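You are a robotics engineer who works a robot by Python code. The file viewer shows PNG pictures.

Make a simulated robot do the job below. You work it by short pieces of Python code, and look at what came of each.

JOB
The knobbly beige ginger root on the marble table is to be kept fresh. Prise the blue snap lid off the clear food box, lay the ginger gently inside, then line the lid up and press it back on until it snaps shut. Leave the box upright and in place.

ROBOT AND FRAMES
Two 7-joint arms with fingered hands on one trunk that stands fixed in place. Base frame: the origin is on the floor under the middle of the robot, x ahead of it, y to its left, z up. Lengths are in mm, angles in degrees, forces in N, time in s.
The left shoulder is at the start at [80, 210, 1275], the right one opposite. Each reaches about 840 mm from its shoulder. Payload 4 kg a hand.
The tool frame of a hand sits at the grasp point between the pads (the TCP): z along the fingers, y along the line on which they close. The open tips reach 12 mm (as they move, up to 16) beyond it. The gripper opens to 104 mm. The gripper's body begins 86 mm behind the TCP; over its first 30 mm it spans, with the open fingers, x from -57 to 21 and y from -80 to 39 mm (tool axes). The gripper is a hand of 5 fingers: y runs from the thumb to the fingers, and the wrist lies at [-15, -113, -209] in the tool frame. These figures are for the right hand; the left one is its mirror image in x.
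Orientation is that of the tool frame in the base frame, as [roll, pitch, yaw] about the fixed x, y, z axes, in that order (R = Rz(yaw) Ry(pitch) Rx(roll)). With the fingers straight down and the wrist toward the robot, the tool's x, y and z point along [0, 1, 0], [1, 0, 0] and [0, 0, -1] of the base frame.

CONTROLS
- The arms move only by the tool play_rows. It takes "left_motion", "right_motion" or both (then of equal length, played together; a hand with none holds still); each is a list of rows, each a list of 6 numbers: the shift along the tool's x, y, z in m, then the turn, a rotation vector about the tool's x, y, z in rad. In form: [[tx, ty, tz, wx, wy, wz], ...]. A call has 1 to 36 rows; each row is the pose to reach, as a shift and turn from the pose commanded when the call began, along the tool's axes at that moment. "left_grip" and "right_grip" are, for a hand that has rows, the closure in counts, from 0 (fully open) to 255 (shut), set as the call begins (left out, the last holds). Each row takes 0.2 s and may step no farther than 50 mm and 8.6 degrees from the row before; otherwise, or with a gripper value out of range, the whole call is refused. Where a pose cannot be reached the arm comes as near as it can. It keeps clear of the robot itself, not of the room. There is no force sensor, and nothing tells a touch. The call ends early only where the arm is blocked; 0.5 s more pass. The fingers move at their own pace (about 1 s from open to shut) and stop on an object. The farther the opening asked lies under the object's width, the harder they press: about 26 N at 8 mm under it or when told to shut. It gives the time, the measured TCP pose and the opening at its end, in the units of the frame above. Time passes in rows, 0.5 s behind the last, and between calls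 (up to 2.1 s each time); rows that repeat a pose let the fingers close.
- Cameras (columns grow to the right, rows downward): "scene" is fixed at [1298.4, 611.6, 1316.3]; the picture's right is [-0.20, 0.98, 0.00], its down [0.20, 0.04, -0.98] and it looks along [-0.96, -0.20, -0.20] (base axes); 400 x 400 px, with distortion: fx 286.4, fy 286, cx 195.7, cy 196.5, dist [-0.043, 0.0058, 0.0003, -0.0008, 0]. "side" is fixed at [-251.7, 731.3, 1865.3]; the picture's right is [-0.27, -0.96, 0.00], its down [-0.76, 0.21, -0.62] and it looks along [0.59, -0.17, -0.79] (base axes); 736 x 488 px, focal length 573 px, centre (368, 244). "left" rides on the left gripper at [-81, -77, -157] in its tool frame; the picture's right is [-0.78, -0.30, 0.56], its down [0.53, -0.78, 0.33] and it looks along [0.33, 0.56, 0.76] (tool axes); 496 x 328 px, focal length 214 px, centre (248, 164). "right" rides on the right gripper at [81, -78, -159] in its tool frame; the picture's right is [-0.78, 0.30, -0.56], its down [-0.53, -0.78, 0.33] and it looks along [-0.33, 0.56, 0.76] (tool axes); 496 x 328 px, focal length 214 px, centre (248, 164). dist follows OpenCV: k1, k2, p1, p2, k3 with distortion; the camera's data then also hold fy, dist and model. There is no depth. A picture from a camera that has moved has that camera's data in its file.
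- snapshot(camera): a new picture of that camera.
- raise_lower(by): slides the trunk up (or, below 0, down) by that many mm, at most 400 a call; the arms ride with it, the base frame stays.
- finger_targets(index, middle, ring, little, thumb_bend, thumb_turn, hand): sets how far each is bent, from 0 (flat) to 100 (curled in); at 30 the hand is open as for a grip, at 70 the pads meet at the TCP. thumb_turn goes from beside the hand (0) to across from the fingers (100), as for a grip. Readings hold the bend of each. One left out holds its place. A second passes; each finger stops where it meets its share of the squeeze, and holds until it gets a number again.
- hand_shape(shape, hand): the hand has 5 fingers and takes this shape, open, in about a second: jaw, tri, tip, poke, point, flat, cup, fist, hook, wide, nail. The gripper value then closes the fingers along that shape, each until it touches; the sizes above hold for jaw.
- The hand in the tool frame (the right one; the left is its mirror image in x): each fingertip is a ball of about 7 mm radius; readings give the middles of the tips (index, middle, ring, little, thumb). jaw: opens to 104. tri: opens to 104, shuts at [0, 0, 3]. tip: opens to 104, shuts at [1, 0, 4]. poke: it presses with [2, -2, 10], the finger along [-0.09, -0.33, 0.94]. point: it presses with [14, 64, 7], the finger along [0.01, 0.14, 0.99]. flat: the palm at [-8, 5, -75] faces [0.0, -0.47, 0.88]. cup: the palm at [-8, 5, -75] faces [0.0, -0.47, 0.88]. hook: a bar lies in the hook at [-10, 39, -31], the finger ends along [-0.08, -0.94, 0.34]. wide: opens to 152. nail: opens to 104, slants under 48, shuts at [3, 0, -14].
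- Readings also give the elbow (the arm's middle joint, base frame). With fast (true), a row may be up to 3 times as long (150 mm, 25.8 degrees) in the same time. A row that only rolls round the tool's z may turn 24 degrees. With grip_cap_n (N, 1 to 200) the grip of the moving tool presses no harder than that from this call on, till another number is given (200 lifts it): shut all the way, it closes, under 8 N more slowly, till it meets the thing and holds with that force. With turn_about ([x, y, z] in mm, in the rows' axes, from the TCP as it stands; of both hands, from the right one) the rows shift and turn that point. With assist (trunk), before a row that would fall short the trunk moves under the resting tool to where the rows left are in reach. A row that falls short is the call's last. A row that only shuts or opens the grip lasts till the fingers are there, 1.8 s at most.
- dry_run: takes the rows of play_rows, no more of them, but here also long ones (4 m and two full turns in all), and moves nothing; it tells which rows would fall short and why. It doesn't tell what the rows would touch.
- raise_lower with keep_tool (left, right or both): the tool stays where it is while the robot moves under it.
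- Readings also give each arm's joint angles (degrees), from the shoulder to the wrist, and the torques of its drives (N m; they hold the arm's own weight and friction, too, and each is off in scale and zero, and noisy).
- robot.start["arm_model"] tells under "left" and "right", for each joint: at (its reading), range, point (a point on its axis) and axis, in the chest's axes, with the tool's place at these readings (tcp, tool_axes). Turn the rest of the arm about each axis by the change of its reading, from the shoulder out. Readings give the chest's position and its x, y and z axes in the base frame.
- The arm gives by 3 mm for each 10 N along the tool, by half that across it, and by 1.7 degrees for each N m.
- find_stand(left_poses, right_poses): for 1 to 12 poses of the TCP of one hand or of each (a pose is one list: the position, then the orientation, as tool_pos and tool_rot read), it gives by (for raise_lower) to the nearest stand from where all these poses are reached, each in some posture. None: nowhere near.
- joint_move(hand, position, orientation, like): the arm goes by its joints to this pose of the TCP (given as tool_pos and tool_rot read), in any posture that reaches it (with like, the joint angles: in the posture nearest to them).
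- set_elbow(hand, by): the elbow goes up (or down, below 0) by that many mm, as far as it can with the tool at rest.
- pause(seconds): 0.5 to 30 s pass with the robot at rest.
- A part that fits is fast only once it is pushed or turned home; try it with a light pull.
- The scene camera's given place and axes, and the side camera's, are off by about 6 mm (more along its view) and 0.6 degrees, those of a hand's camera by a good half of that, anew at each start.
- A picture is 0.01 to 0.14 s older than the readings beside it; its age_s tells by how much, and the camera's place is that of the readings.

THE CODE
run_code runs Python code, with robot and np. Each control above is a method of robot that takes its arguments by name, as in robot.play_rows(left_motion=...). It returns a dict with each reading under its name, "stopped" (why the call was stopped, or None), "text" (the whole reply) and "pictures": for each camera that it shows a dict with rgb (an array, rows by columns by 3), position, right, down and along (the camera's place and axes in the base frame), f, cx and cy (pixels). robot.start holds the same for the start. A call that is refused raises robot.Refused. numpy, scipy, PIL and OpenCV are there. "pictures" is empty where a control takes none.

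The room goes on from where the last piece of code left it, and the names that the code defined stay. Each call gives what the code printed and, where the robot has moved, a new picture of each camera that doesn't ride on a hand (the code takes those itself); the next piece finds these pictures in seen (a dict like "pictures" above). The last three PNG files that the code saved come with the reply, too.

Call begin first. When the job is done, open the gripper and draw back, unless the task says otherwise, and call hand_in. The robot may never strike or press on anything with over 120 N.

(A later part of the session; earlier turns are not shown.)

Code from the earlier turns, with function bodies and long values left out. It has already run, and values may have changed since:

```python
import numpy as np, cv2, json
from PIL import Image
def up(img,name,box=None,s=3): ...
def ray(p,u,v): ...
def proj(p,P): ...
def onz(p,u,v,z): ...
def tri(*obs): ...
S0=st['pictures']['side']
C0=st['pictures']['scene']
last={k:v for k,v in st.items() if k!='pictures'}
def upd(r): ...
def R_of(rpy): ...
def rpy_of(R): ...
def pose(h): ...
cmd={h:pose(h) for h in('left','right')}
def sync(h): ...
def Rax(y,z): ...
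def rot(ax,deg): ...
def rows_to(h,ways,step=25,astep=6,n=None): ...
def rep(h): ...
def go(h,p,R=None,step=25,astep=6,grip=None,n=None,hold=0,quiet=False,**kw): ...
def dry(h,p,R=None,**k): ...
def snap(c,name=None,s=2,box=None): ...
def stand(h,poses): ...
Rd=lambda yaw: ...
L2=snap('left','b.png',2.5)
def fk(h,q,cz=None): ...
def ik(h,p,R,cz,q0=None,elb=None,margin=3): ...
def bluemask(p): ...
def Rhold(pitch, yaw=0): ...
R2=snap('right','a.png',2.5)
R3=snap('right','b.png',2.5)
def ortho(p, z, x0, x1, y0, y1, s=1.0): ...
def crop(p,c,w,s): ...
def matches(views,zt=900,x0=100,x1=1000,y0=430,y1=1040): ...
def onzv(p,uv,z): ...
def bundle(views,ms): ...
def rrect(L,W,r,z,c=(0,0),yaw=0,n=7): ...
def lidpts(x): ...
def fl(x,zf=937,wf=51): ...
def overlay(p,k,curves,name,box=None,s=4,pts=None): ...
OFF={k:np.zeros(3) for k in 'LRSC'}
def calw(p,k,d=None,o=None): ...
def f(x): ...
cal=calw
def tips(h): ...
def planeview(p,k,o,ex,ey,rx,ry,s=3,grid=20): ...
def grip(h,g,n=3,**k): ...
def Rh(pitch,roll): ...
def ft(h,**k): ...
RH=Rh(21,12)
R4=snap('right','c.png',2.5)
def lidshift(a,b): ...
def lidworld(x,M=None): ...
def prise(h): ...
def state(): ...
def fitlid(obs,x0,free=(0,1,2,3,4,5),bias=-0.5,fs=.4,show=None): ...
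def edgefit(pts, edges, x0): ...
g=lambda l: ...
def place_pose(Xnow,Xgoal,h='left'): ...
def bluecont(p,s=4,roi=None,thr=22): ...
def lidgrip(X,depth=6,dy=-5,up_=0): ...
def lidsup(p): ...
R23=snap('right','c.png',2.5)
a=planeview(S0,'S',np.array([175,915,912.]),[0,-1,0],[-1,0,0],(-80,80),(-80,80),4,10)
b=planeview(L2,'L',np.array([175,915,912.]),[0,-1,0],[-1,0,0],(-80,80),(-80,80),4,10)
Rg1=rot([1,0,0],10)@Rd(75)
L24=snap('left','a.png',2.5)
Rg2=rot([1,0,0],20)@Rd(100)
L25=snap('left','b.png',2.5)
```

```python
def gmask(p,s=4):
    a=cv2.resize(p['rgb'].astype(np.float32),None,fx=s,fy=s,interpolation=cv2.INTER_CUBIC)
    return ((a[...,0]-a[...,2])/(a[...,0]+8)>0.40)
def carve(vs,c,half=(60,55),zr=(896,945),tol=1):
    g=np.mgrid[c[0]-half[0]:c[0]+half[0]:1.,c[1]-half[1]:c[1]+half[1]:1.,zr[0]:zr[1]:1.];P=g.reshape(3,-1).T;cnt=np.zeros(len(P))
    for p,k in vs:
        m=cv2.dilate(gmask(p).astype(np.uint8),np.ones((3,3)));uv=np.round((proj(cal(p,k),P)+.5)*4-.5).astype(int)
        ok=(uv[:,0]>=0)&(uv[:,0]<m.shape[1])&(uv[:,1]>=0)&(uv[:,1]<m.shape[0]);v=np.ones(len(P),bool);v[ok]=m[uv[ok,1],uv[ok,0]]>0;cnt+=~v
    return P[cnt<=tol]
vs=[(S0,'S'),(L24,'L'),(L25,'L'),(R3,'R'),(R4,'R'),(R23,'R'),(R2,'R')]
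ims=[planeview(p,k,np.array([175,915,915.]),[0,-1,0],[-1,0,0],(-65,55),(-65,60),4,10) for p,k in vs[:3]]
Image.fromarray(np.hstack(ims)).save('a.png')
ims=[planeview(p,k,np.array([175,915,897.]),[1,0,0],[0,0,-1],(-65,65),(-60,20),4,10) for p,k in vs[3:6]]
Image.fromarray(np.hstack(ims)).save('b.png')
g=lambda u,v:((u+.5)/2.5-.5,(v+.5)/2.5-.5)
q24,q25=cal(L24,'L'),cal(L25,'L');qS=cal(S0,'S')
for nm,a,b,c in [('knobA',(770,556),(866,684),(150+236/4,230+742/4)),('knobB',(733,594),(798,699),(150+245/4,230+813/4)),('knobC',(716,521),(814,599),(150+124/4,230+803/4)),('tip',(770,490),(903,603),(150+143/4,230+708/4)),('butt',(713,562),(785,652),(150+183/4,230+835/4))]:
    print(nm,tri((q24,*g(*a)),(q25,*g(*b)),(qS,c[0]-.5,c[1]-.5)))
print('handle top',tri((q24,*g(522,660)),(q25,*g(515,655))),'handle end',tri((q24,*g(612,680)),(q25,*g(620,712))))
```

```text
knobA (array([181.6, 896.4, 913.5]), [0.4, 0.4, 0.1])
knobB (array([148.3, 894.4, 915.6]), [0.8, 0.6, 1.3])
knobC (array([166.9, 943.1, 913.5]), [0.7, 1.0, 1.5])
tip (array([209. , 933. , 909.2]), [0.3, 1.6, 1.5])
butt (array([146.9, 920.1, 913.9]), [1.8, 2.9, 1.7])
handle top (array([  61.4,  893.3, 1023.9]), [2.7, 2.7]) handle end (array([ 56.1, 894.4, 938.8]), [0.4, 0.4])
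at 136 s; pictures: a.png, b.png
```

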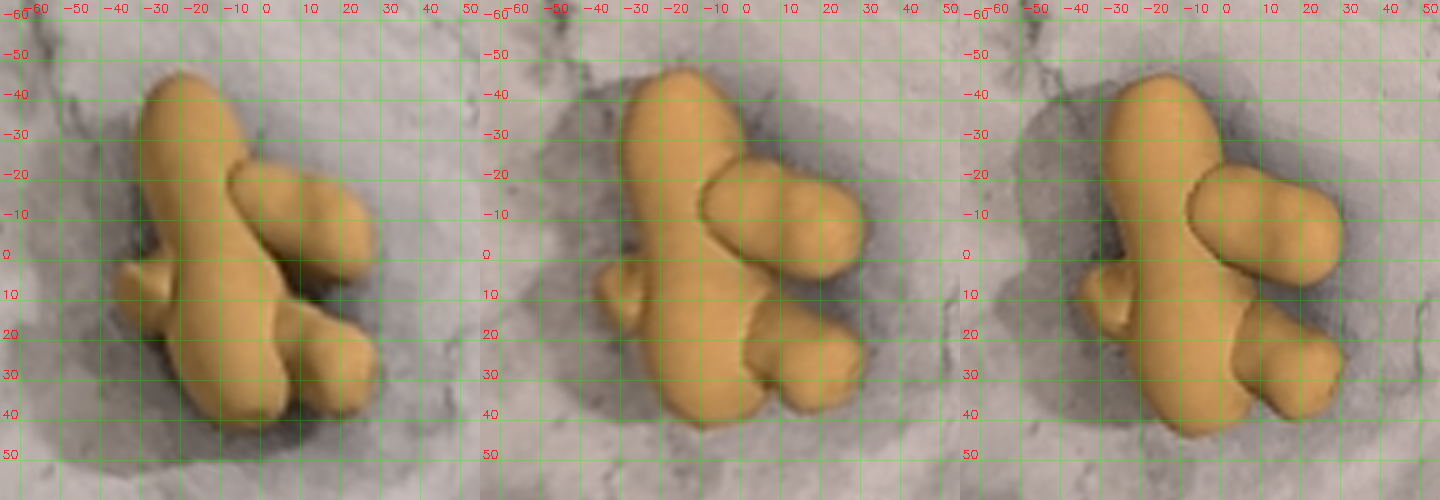

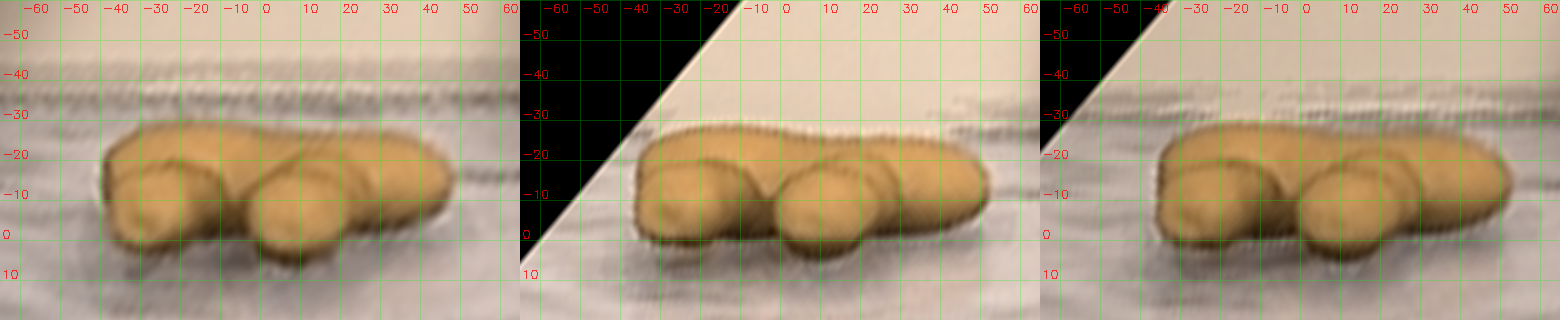

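```python
RG=rot([1,0,0],4)@Rd(90)
PG=np.array([166,919,914.7])-OFF['L']
grip('left',45,n=3,grip_cap_n=12)
dry('left',PG+[0,-4,70],RG)
go('left',PG+[0,-4,70],RG,step=20)
L26=snap('left','a.png',2.5)
dry('left',PG,RG)
go('left',PG+[0,-2,30],RG,step=12)
L27=snap('left','b.png',2.5);print(tips('left'))
q=cal(L27,'L');T=tips('left');T[:,2]=911
overlay(L27,'L',[],'b.png',(130,80,430,328),4,T)
```

```text
left pos [ 153.1  920.2 1071.2] rot [ 160.4    3.4 -170.7] err [3.1 0.2 1.2] 0.2 w 84.8 q [93.9, 74.9, -31.8, 46.5, 8.1, -63.6, 32.5] elb [51.2, 493.2, 1093.1]
[37.0, 36.0, 37.0, 38.0, 38.0, 98.0] [[-5.7, 50.0, 3.9], [11.5, 51.8, 4.3], [26.3, 50.7, 0.3], [42.5, 49.9, -15.3], [-0.1, -51.0, 2.2]]
every row is in reach
left fingertips at the last pose, as now bent (base frame): [[174.0, 966.0, 983.0], [157.0, 967.0, 983.0], [141.0, 967.0, 987.0], [125.0, 965.0, 1002.0], [168.0, 866.0, 977.0]]
left pos [167.7 916.8 982. ] rot [176.    0.  179.7] err [ 1.9  0.5 -1. ] 0.3 w 84.8 q [88.4, 79.8, -28.1, 23.4, 18.9, -60.3, 13.9] elb [77.2, 503.3, 1116.8]
every row is in reach
left fingertips at the last pose, as now bent (base frame): [[174.0, 970.0, 913.0], [157.0, 971.0, 913.0], [141.0, 971.0, 917.0], [125.0, 969.0, 932.0], [167.0, 870.0, 907.0]]
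left pos [166.5 918.5 943.1] rot [176.    0.  179.8] err [0.7 0.2 0.1] 0.2 w 84.8 q [87.9, 77.1, -27.9, 20.5, 18.2, -55.1, 13.9] elb [79.7, 499.9, 1104.2]
[[172.6 967.4 944.4]
 [155.4 969.3 944.2]
 [140.6 967.9 948.1]
 [124.4 966.1 963.6]
 [166.6 866.5 939.1]]
at 143 s; pictures: scene, side, a.png, b.png
```

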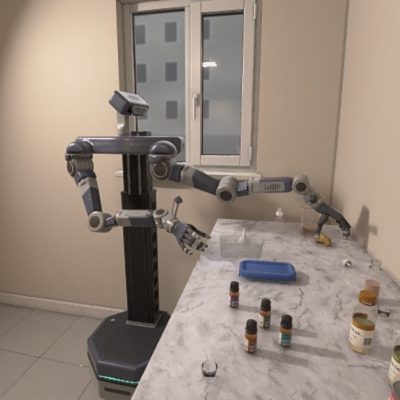

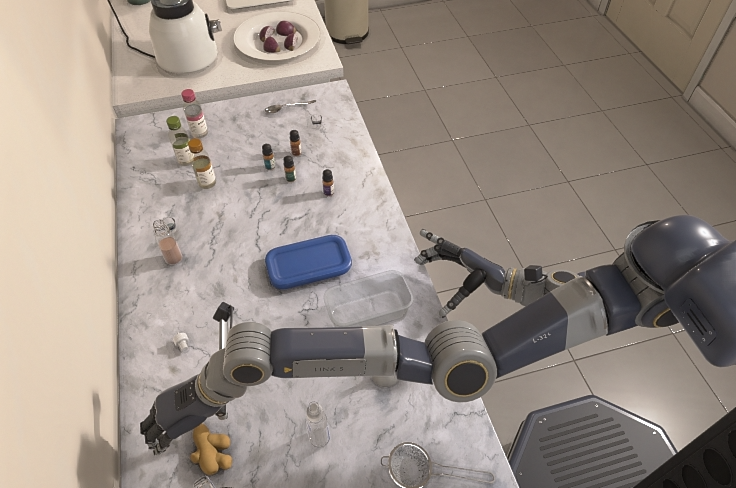

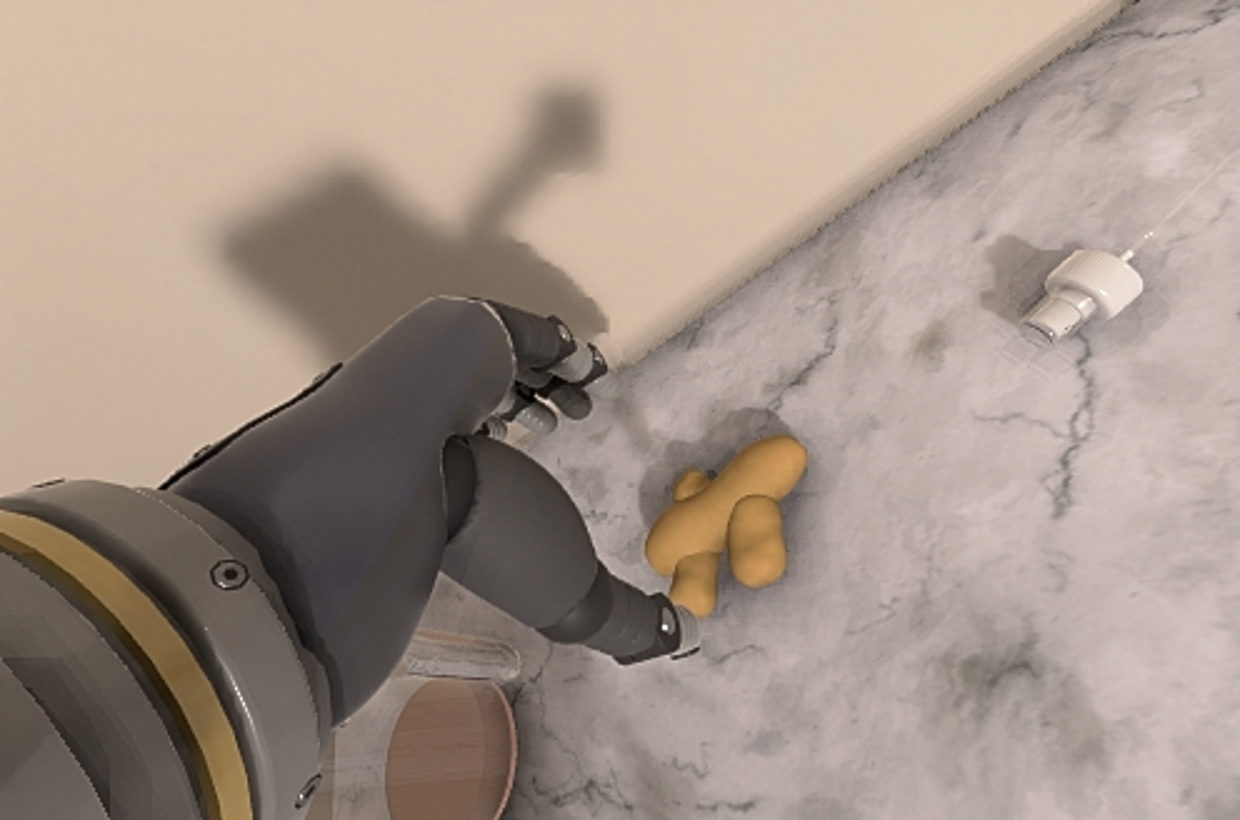

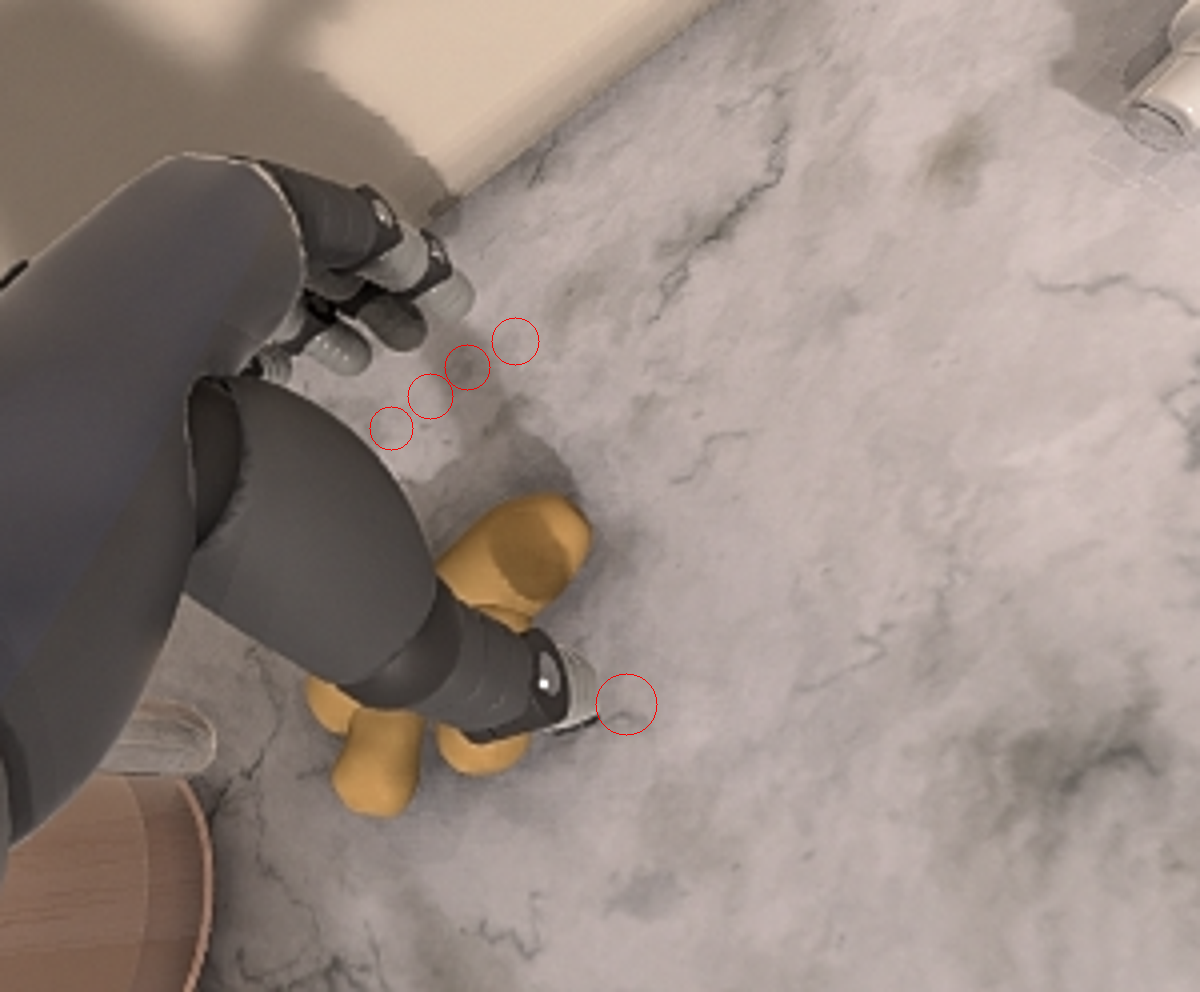

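```python
S27=snap('side');L28=snap('left');R28=snap('right');C28=snap('scene')
ims=[planeview(p,k,np.array([175,915,913.]),[0,-1,0],[-1,0,0],(-65,85),(-65,130),3,10) for p,k in [(L26,'L'),(L27,'L'),(L28,'L'),(S27,'S')]]
Image.fromarray(np.hstack(ims)).save('a.png')
Image.fromarray(np.hstack([crop(C0,(315,225),45,7),crop(C28,(315,225),45,7)])).save('b.png')
up(R28['rgb'],'c.png',None,2.5)
```

```text
at 143 s; pictures: a.png, b.png, c.png
```

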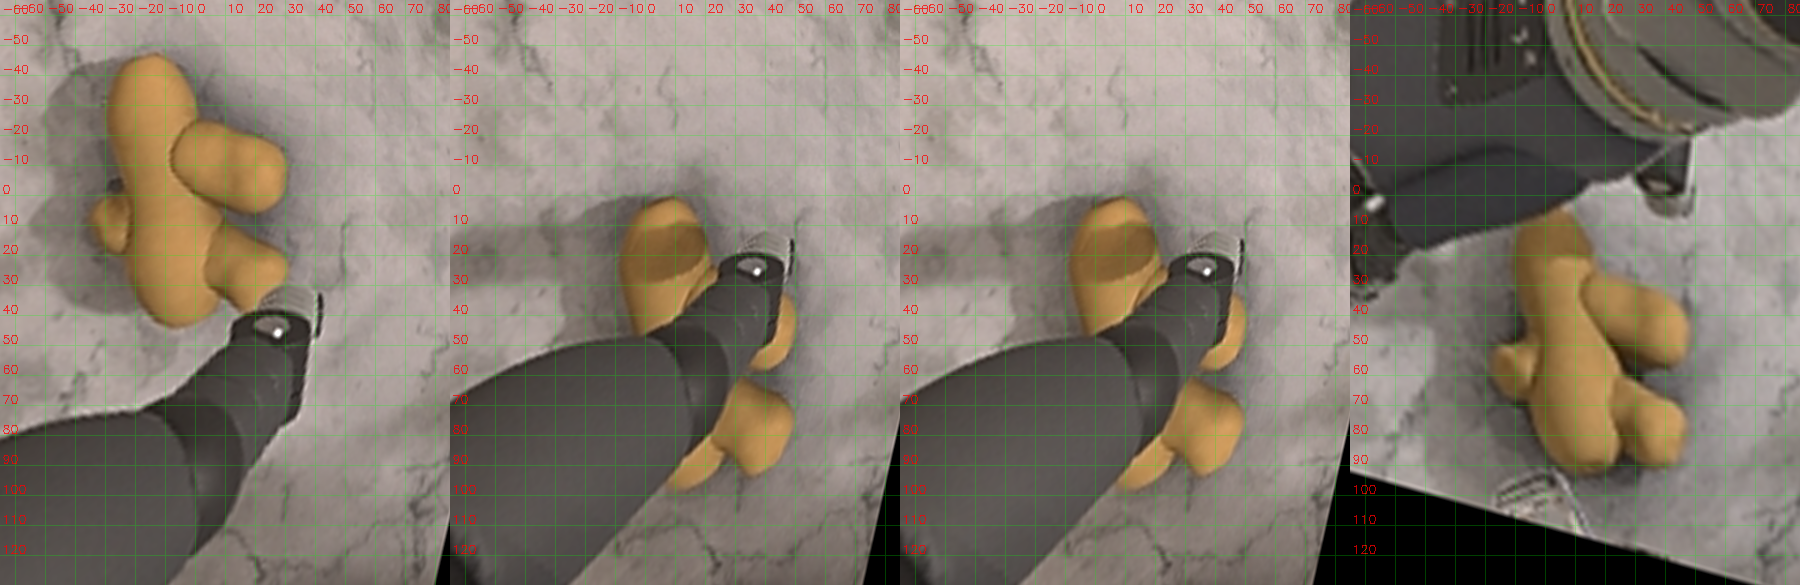

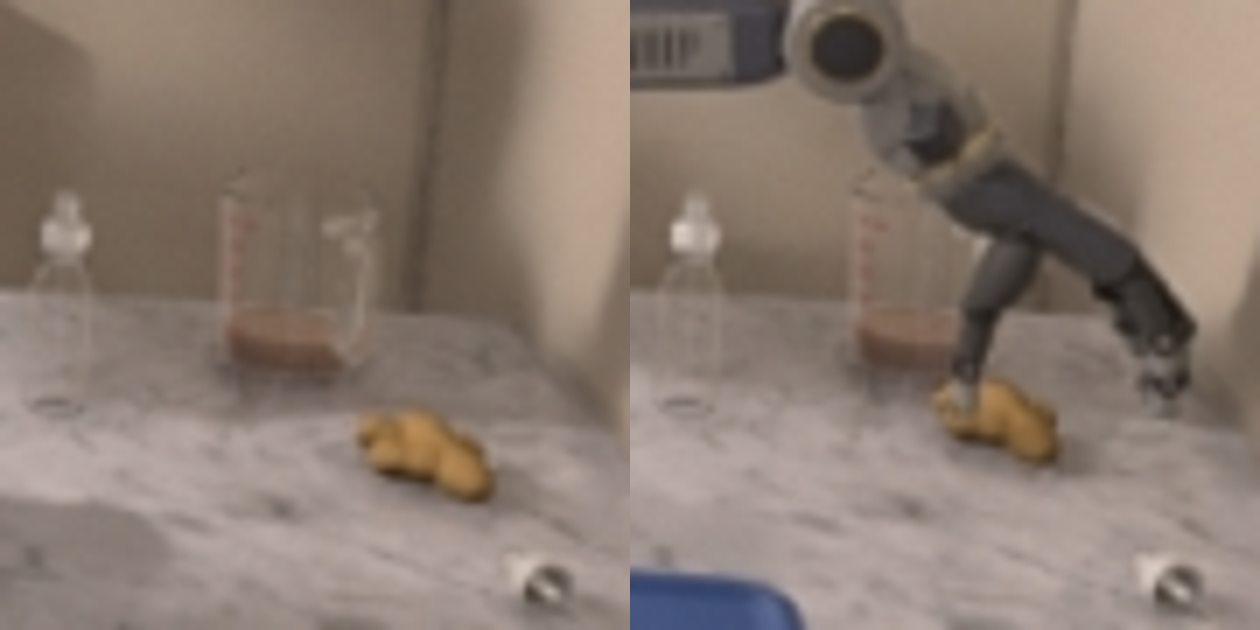

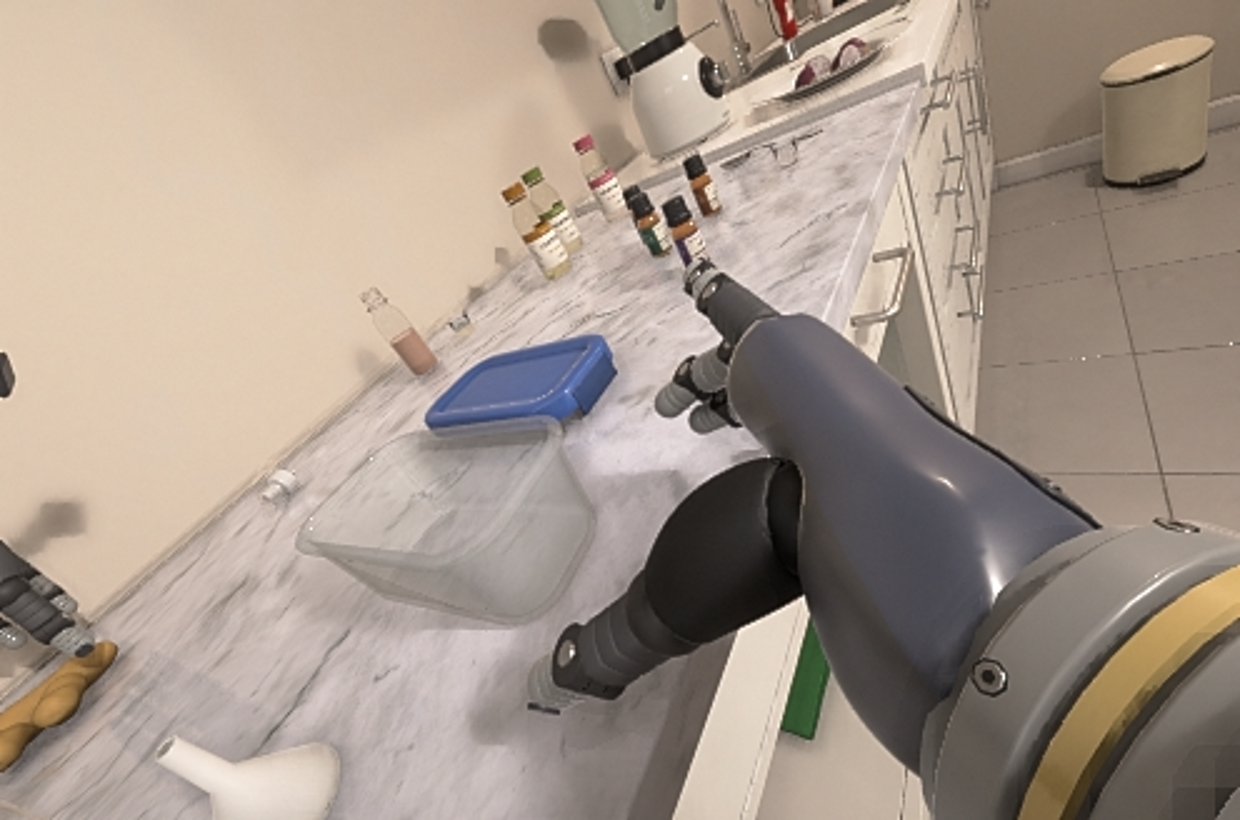

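```python
go('left',[170,900,1000],RG,step=15)
L29=snap('left','c.png',2.5)
ims=[planeview(p,k,np.array([0,892,897.]),[1,0,0],[0,0,-1],(-30,130),(-160,20),3,10) for p,k in [(L24,'L'),(L25,'L'),(L29,'L')]]
Image.fromarray(np.hstack(ims)).save('a.png')
for z in (990,1010,1025): print(z,onz(qS,203,476,z),onz(qS,195,483,z),onz(qS,211,484,z))
ims=[planeview(p,k,np.array([125,895,913.]),[0,-1,0],[-1,0,0],(-60,60),(-70,70),4,10) for p,k in [(L29,'L'),(snap('side'),'S')]]
Image.fromarray(np.hstack(ims)).save('b.png')
```

```text
left pos [171.9 900.4 999.7] rot [176.1   0.1 179.8] err [ 1.9  0.4 -0.3] 0.2 w 84.8 q [90.3, 77.5, -29.4, 32.6, 18.9, -66.3, 16.3] elb [71.0, 499.0, 1104.7]
990 [ 55.9 900.9 990. ] [ 49.1 913.1 990. ] [ 41.4 890.8 990. ]
1010 [  48.8  897.1 1010. ] [  42.2  909.  1010. ] [  34.6  887.2 1010. ]
1025 [  43.5  894.2 1025. ] [  37.   905.9 1025. ] [  29.6  884.5 1025. ]
at 145 s; pictures: scene, side, c.png, a.png, b.png
```

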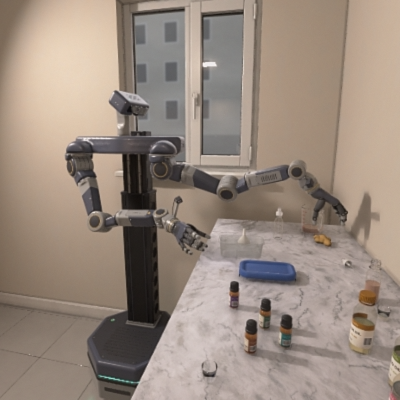

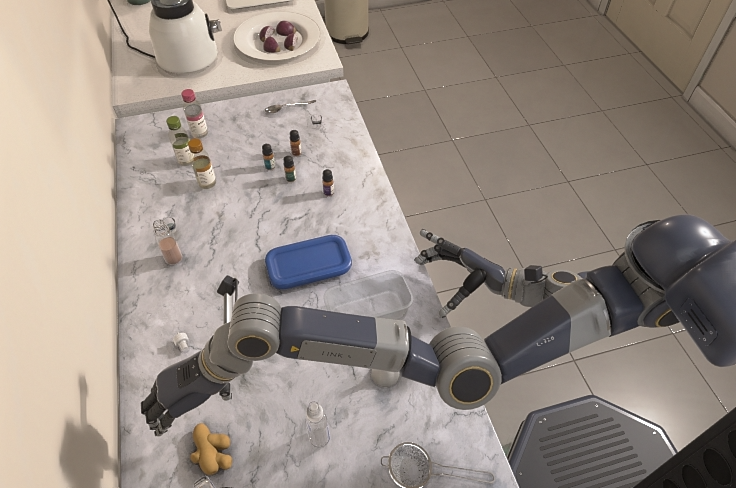

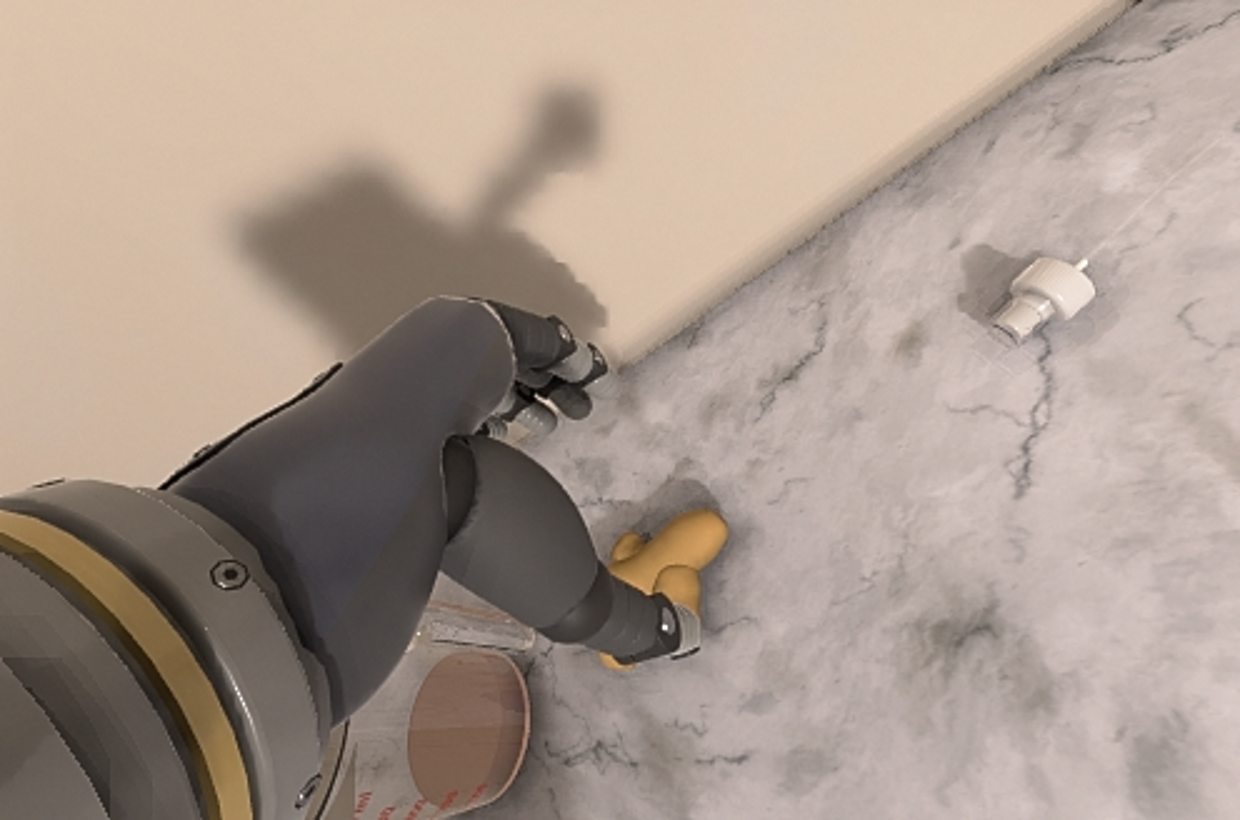

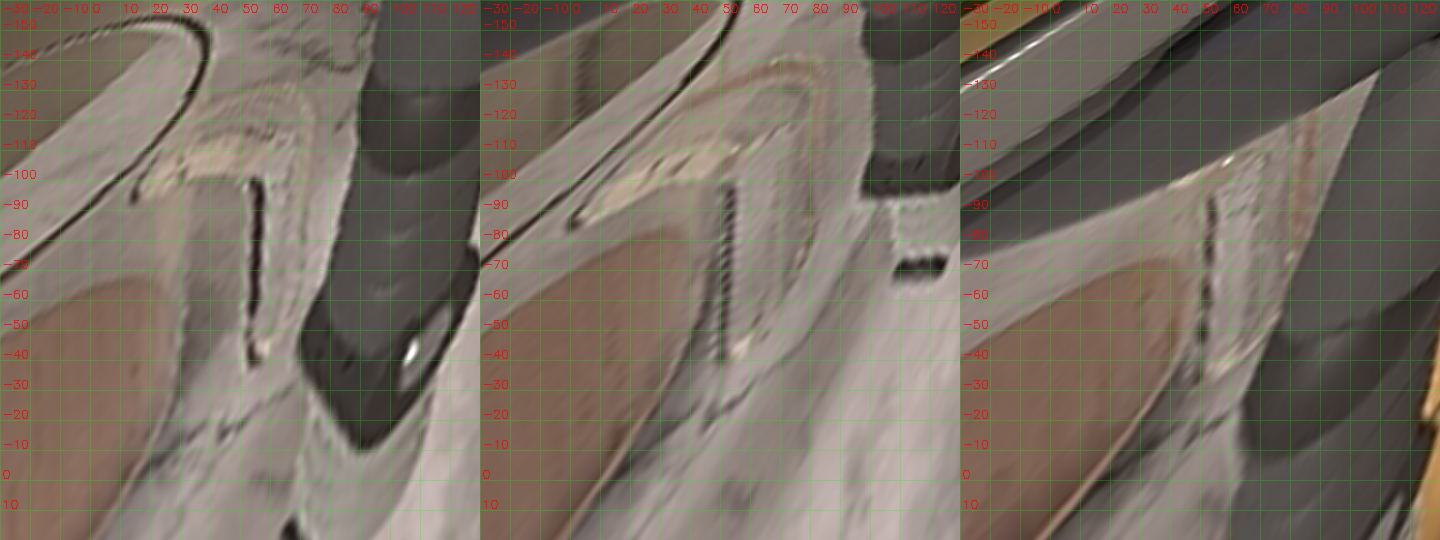

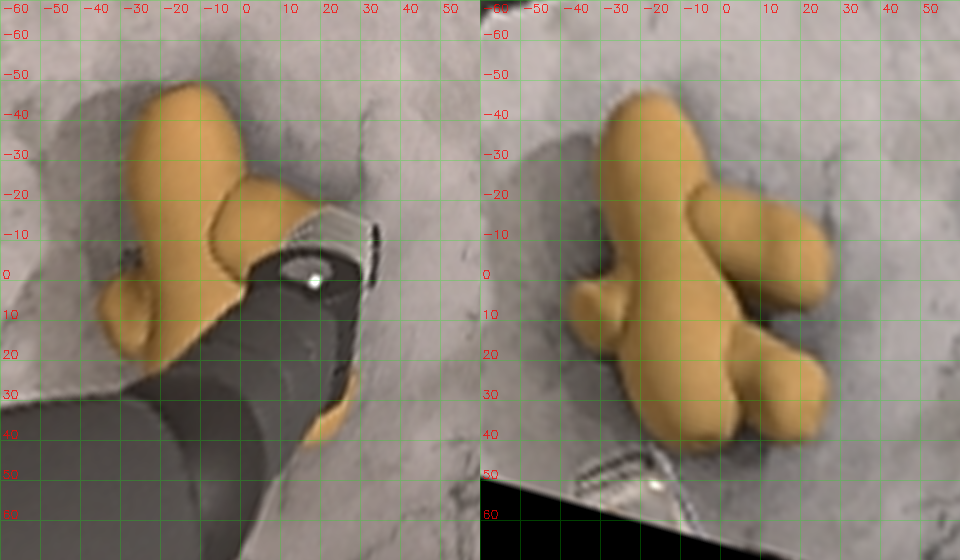

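```python
RG=rot([1,0,0],4)@rot([0,1,0],22)@Rd(90)
PG=np.array([116.5,898.5,914.5])-OFF['L']
go('left',PG+[25,-3,65],RG,step=15,astep=4)
go('left',PG+[10,-2,28],RG,step=10)
L30=snap('left');S30=snap('side','c.png',4,(130,330,350,488))
ims=[planeview(p,k,np.array([125,895,913.]),[0,-1,0],[-1,0,0],(-60,60),(-70,70),4,10) for p,k in [(L30,'L'),(S30,'S')]]
Image.fromarray(np.hstack(ims)).save('b.png');up(L30['rgb'],'a.png',None,2.5);print(tips('left'))
```

```text
left pos [144.3 896.7 977.4] rot [ 175.8  -22.  -178.8] err [ 3.  -0.1 -0.4] 0.4 w 84.8 q [86.7, 77.0, -39.8, 29.7, 5.3, -68.5, 18.6] elb [82.1, 500.9, 1102.8]
left pos [126.6 898.9 940. ] rot [ 175.9  -21.9 -178.8] err [ 0.3  1.1 -0.8] 0.4 w 84.8 q [88.3, 73.2, -39.9, 29.8, 4.3, -64.5, 19.2] elb [74.7, 492.8, 1086.3]
[[130.9 947.9 939.3]
 [114.8 949.4 945.5]
 [102.6 947.7 954.6]
 [ 93.4 945.6 975.1]
 [125.8 846.9 936.3]]
at 148 s; pictures: scene, side, c.png, b.png, a.png
```

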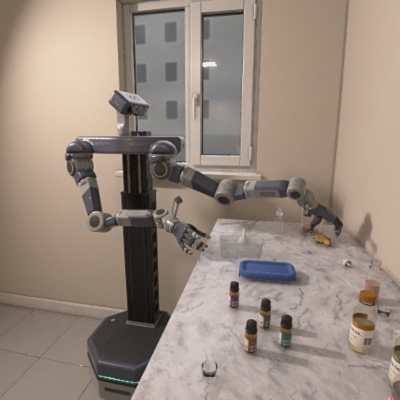

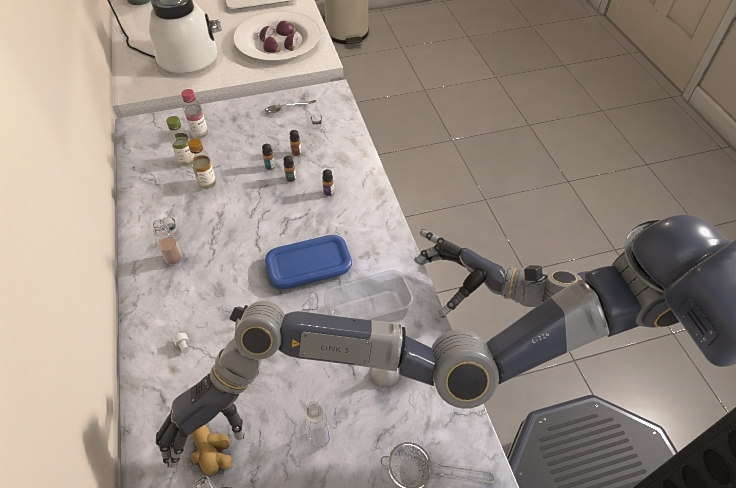

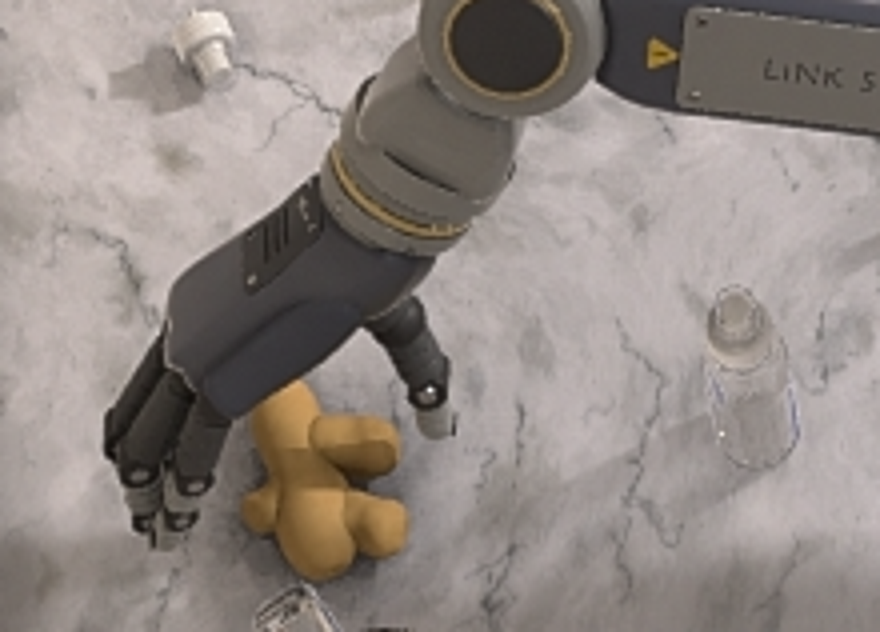

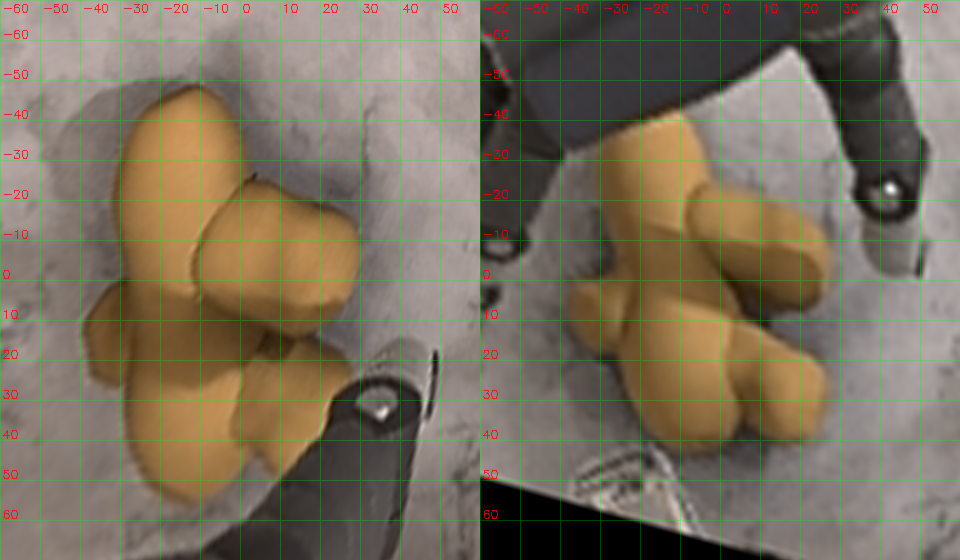

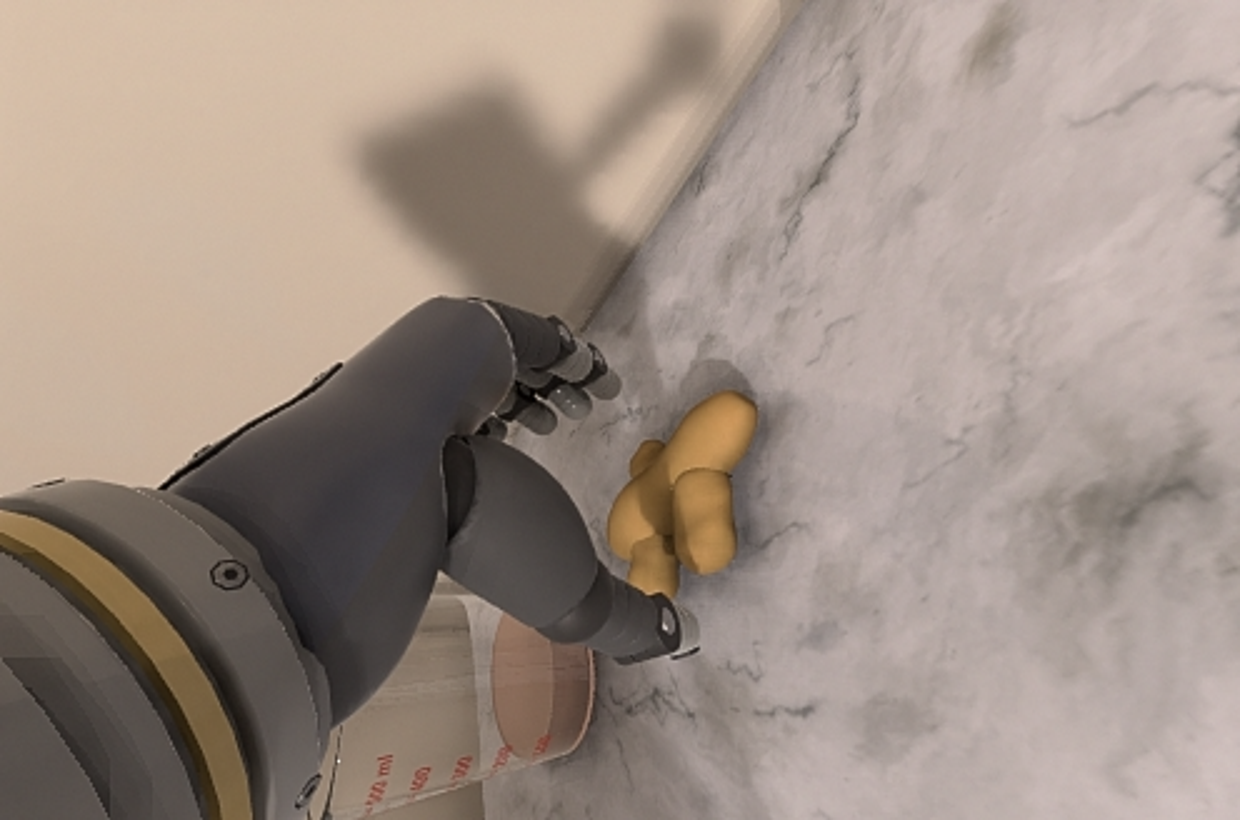

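```python
go('left',PG+[-1,1,1.5],RG,step=7);print(tips('left'),last['left_joint torques'])
snap('left','a.png',2.5)
grip('left',255,n=8,grip_cap_n=12);print(tips('left'))
L31=snap('left','b.png',2.5);S31=snap('side','c.png',4,(130,330,350,488))
```

```text
left pos [117.5 900.9 914.3] rot [ 175.9  -21.9 -178.8] err [2.2 0.1 0. ] 0.4 w 84.8 q [88.7, 71.6, -39.9, 27.1, 3.6, -60.4, 19.6] elb [76.8, 488.4, 1077.4]
[[121.8 949.9 913.6]
 [105.7 951.4 919.8]
 [ 93.5 949.7 928.9]
 [ 84.3 947.6 949.4]
 [116.7 848.9 910.6]] [0.7, 17.89, 1.43, 5.23, -0.47, 0.81, -0.15]
left pos [117.6 900.9 914.5] rot [ 175.9  -21.9 -178.8] err [2.3 0.1 0.2] 0.4 w 42.6 q [88.7, 71.6, -39.8, 27.2, 3.7, -60.5, 19.6] elb [76.8, 488.4, 1077.4]
[50.0, 60.0, 60.0, 44.0, 52.0, 100.0] [[-5.6, 31.7, 3.9], [11.3, 20.7, 2.8], [27.5, 21.1, 0.6], [41.5, 43.0, -12.0], [-0.6, -29.8, 2.6]]
[[121.7 931.6 912.6]
 [106.4 920.3 919.2]
 [ 92.2 920.2 927.3]
 [ 84.  941.  945.7]
 [117.2 870.1 911.6]]
at 152 s; pictures: scene, side, a.png, b.png, c.png
```

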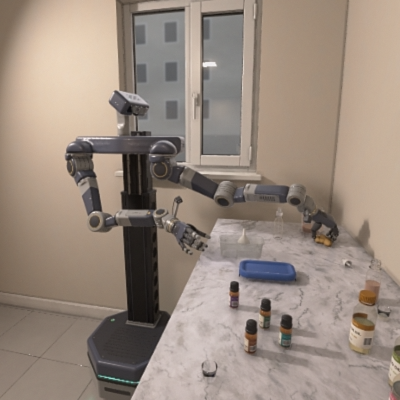

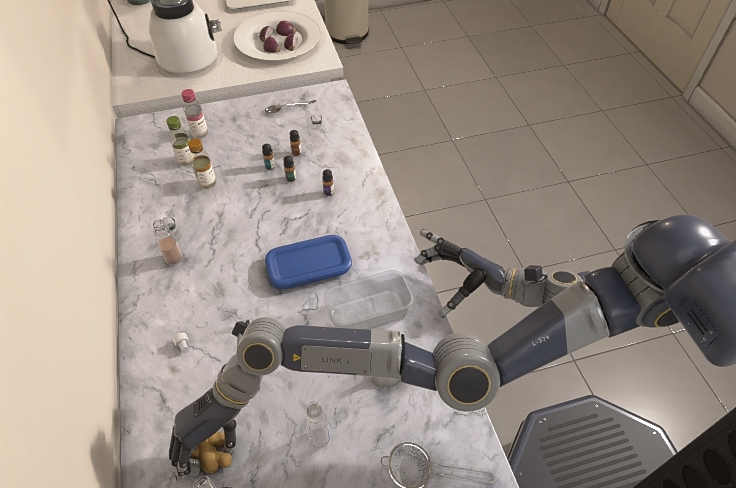

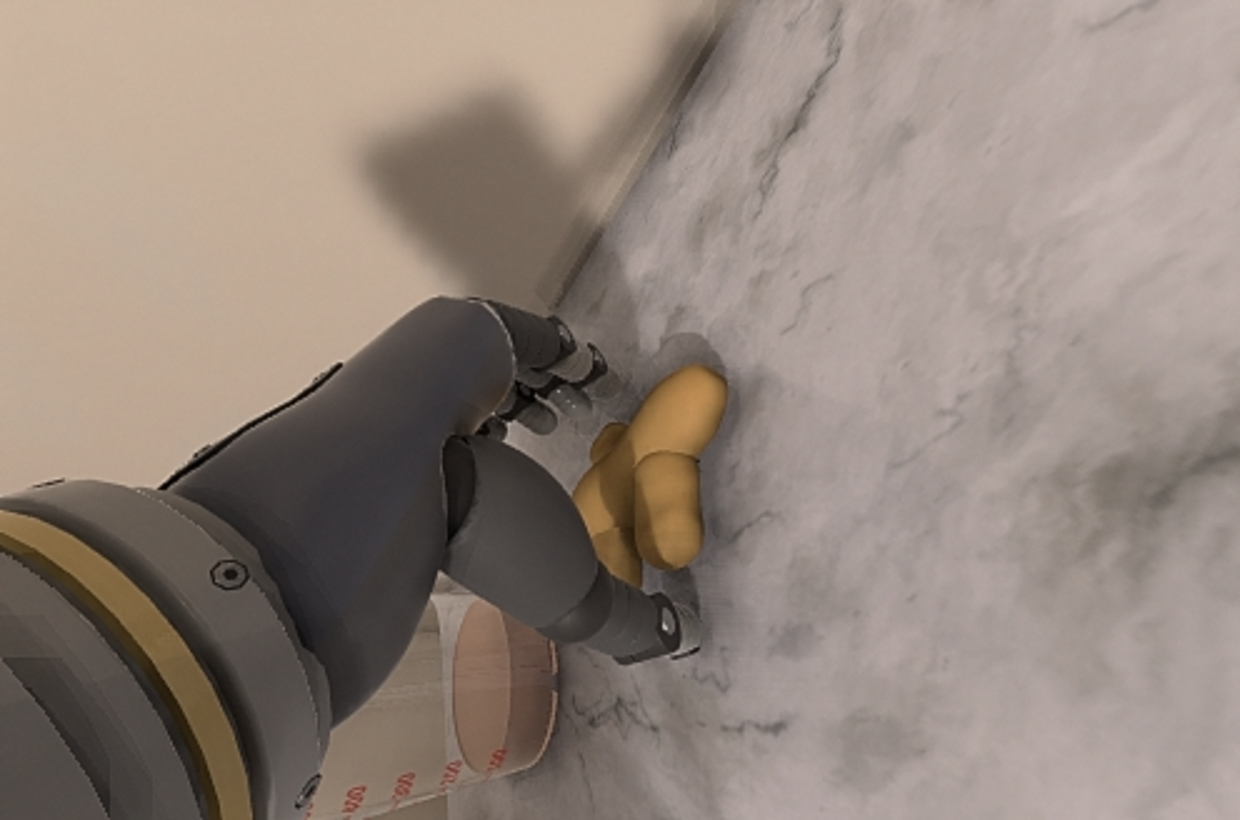

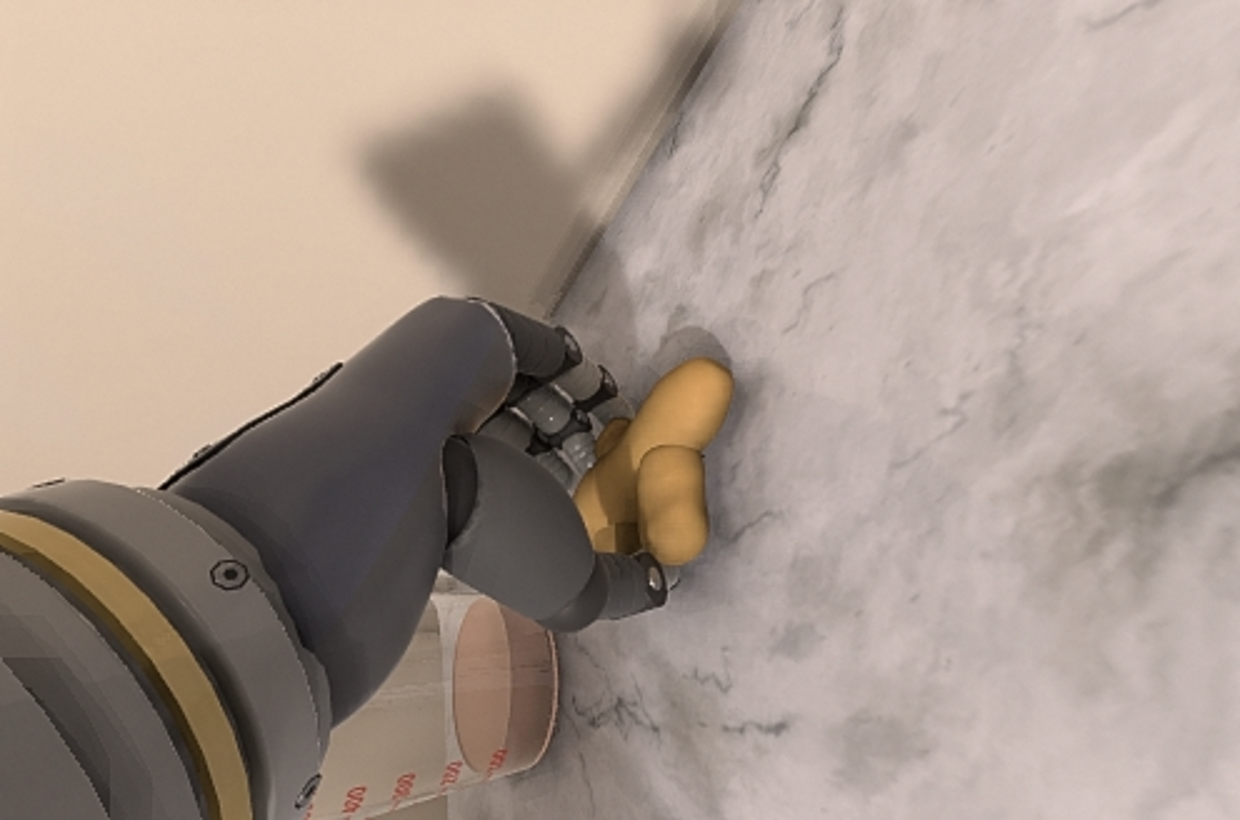

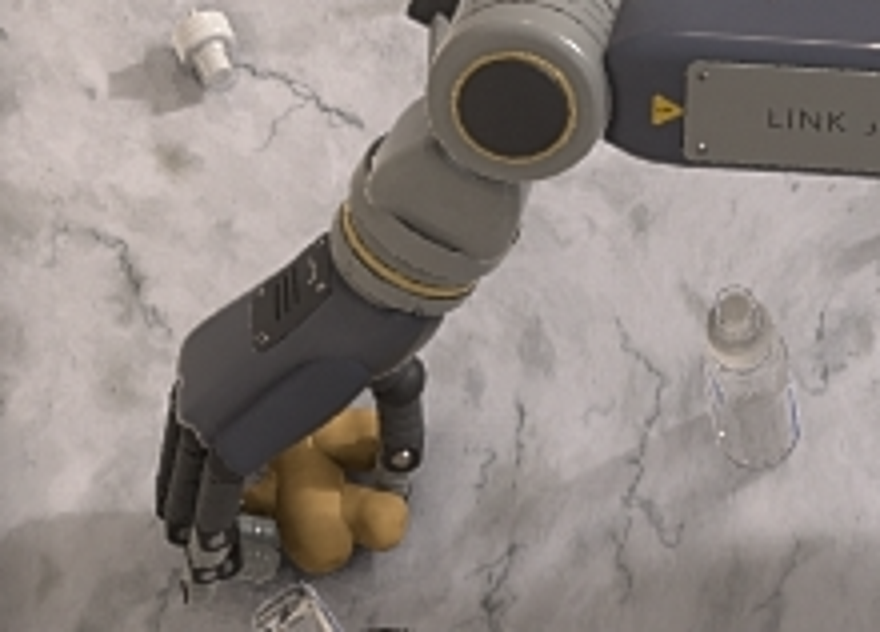

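```python
p,R=cmd['left'];PG0=p.copy()
go('left',p+[8,0,14],R,step=5)
go('left',p+[50,-15,25],R,step=12)
print(last['left_fingertips'])
L32=snap('left','b.png',2.5);S32=snap('side','c.png',4,(130,330,350,488))
```

```text
left pos [124.7 901.8 929.7] rot [ 175.9  -21.9 -178.8] err [1.4 1.  1.4] 0.4 w 42.6 q [87.8, 73.0, -39.5, 27.2, 3.8, -62.1, 19.4] elb [77.9, 493.3, 1084.0]
left pos [166.4 884.8 939.2] rot [ 175.7  -22.1 -178.8] err [ 1.1 -1.  -0.1] 0.4 w 42.6 q [85.3, 72.8, -42.2, 31.6, 3.9, -67.6, 23.6] elb [90.2, 492.8, 1084.8]
[[-5.6, 31.7, 3.9], [11.3, 20.7, 2.8], [27.5, 21.1, 0.6], [41.5, 43.0, -12.0], [-0.6, -29.8, 2.6]]
at 154 s; pictures: scene, side, b.png, c.png
```

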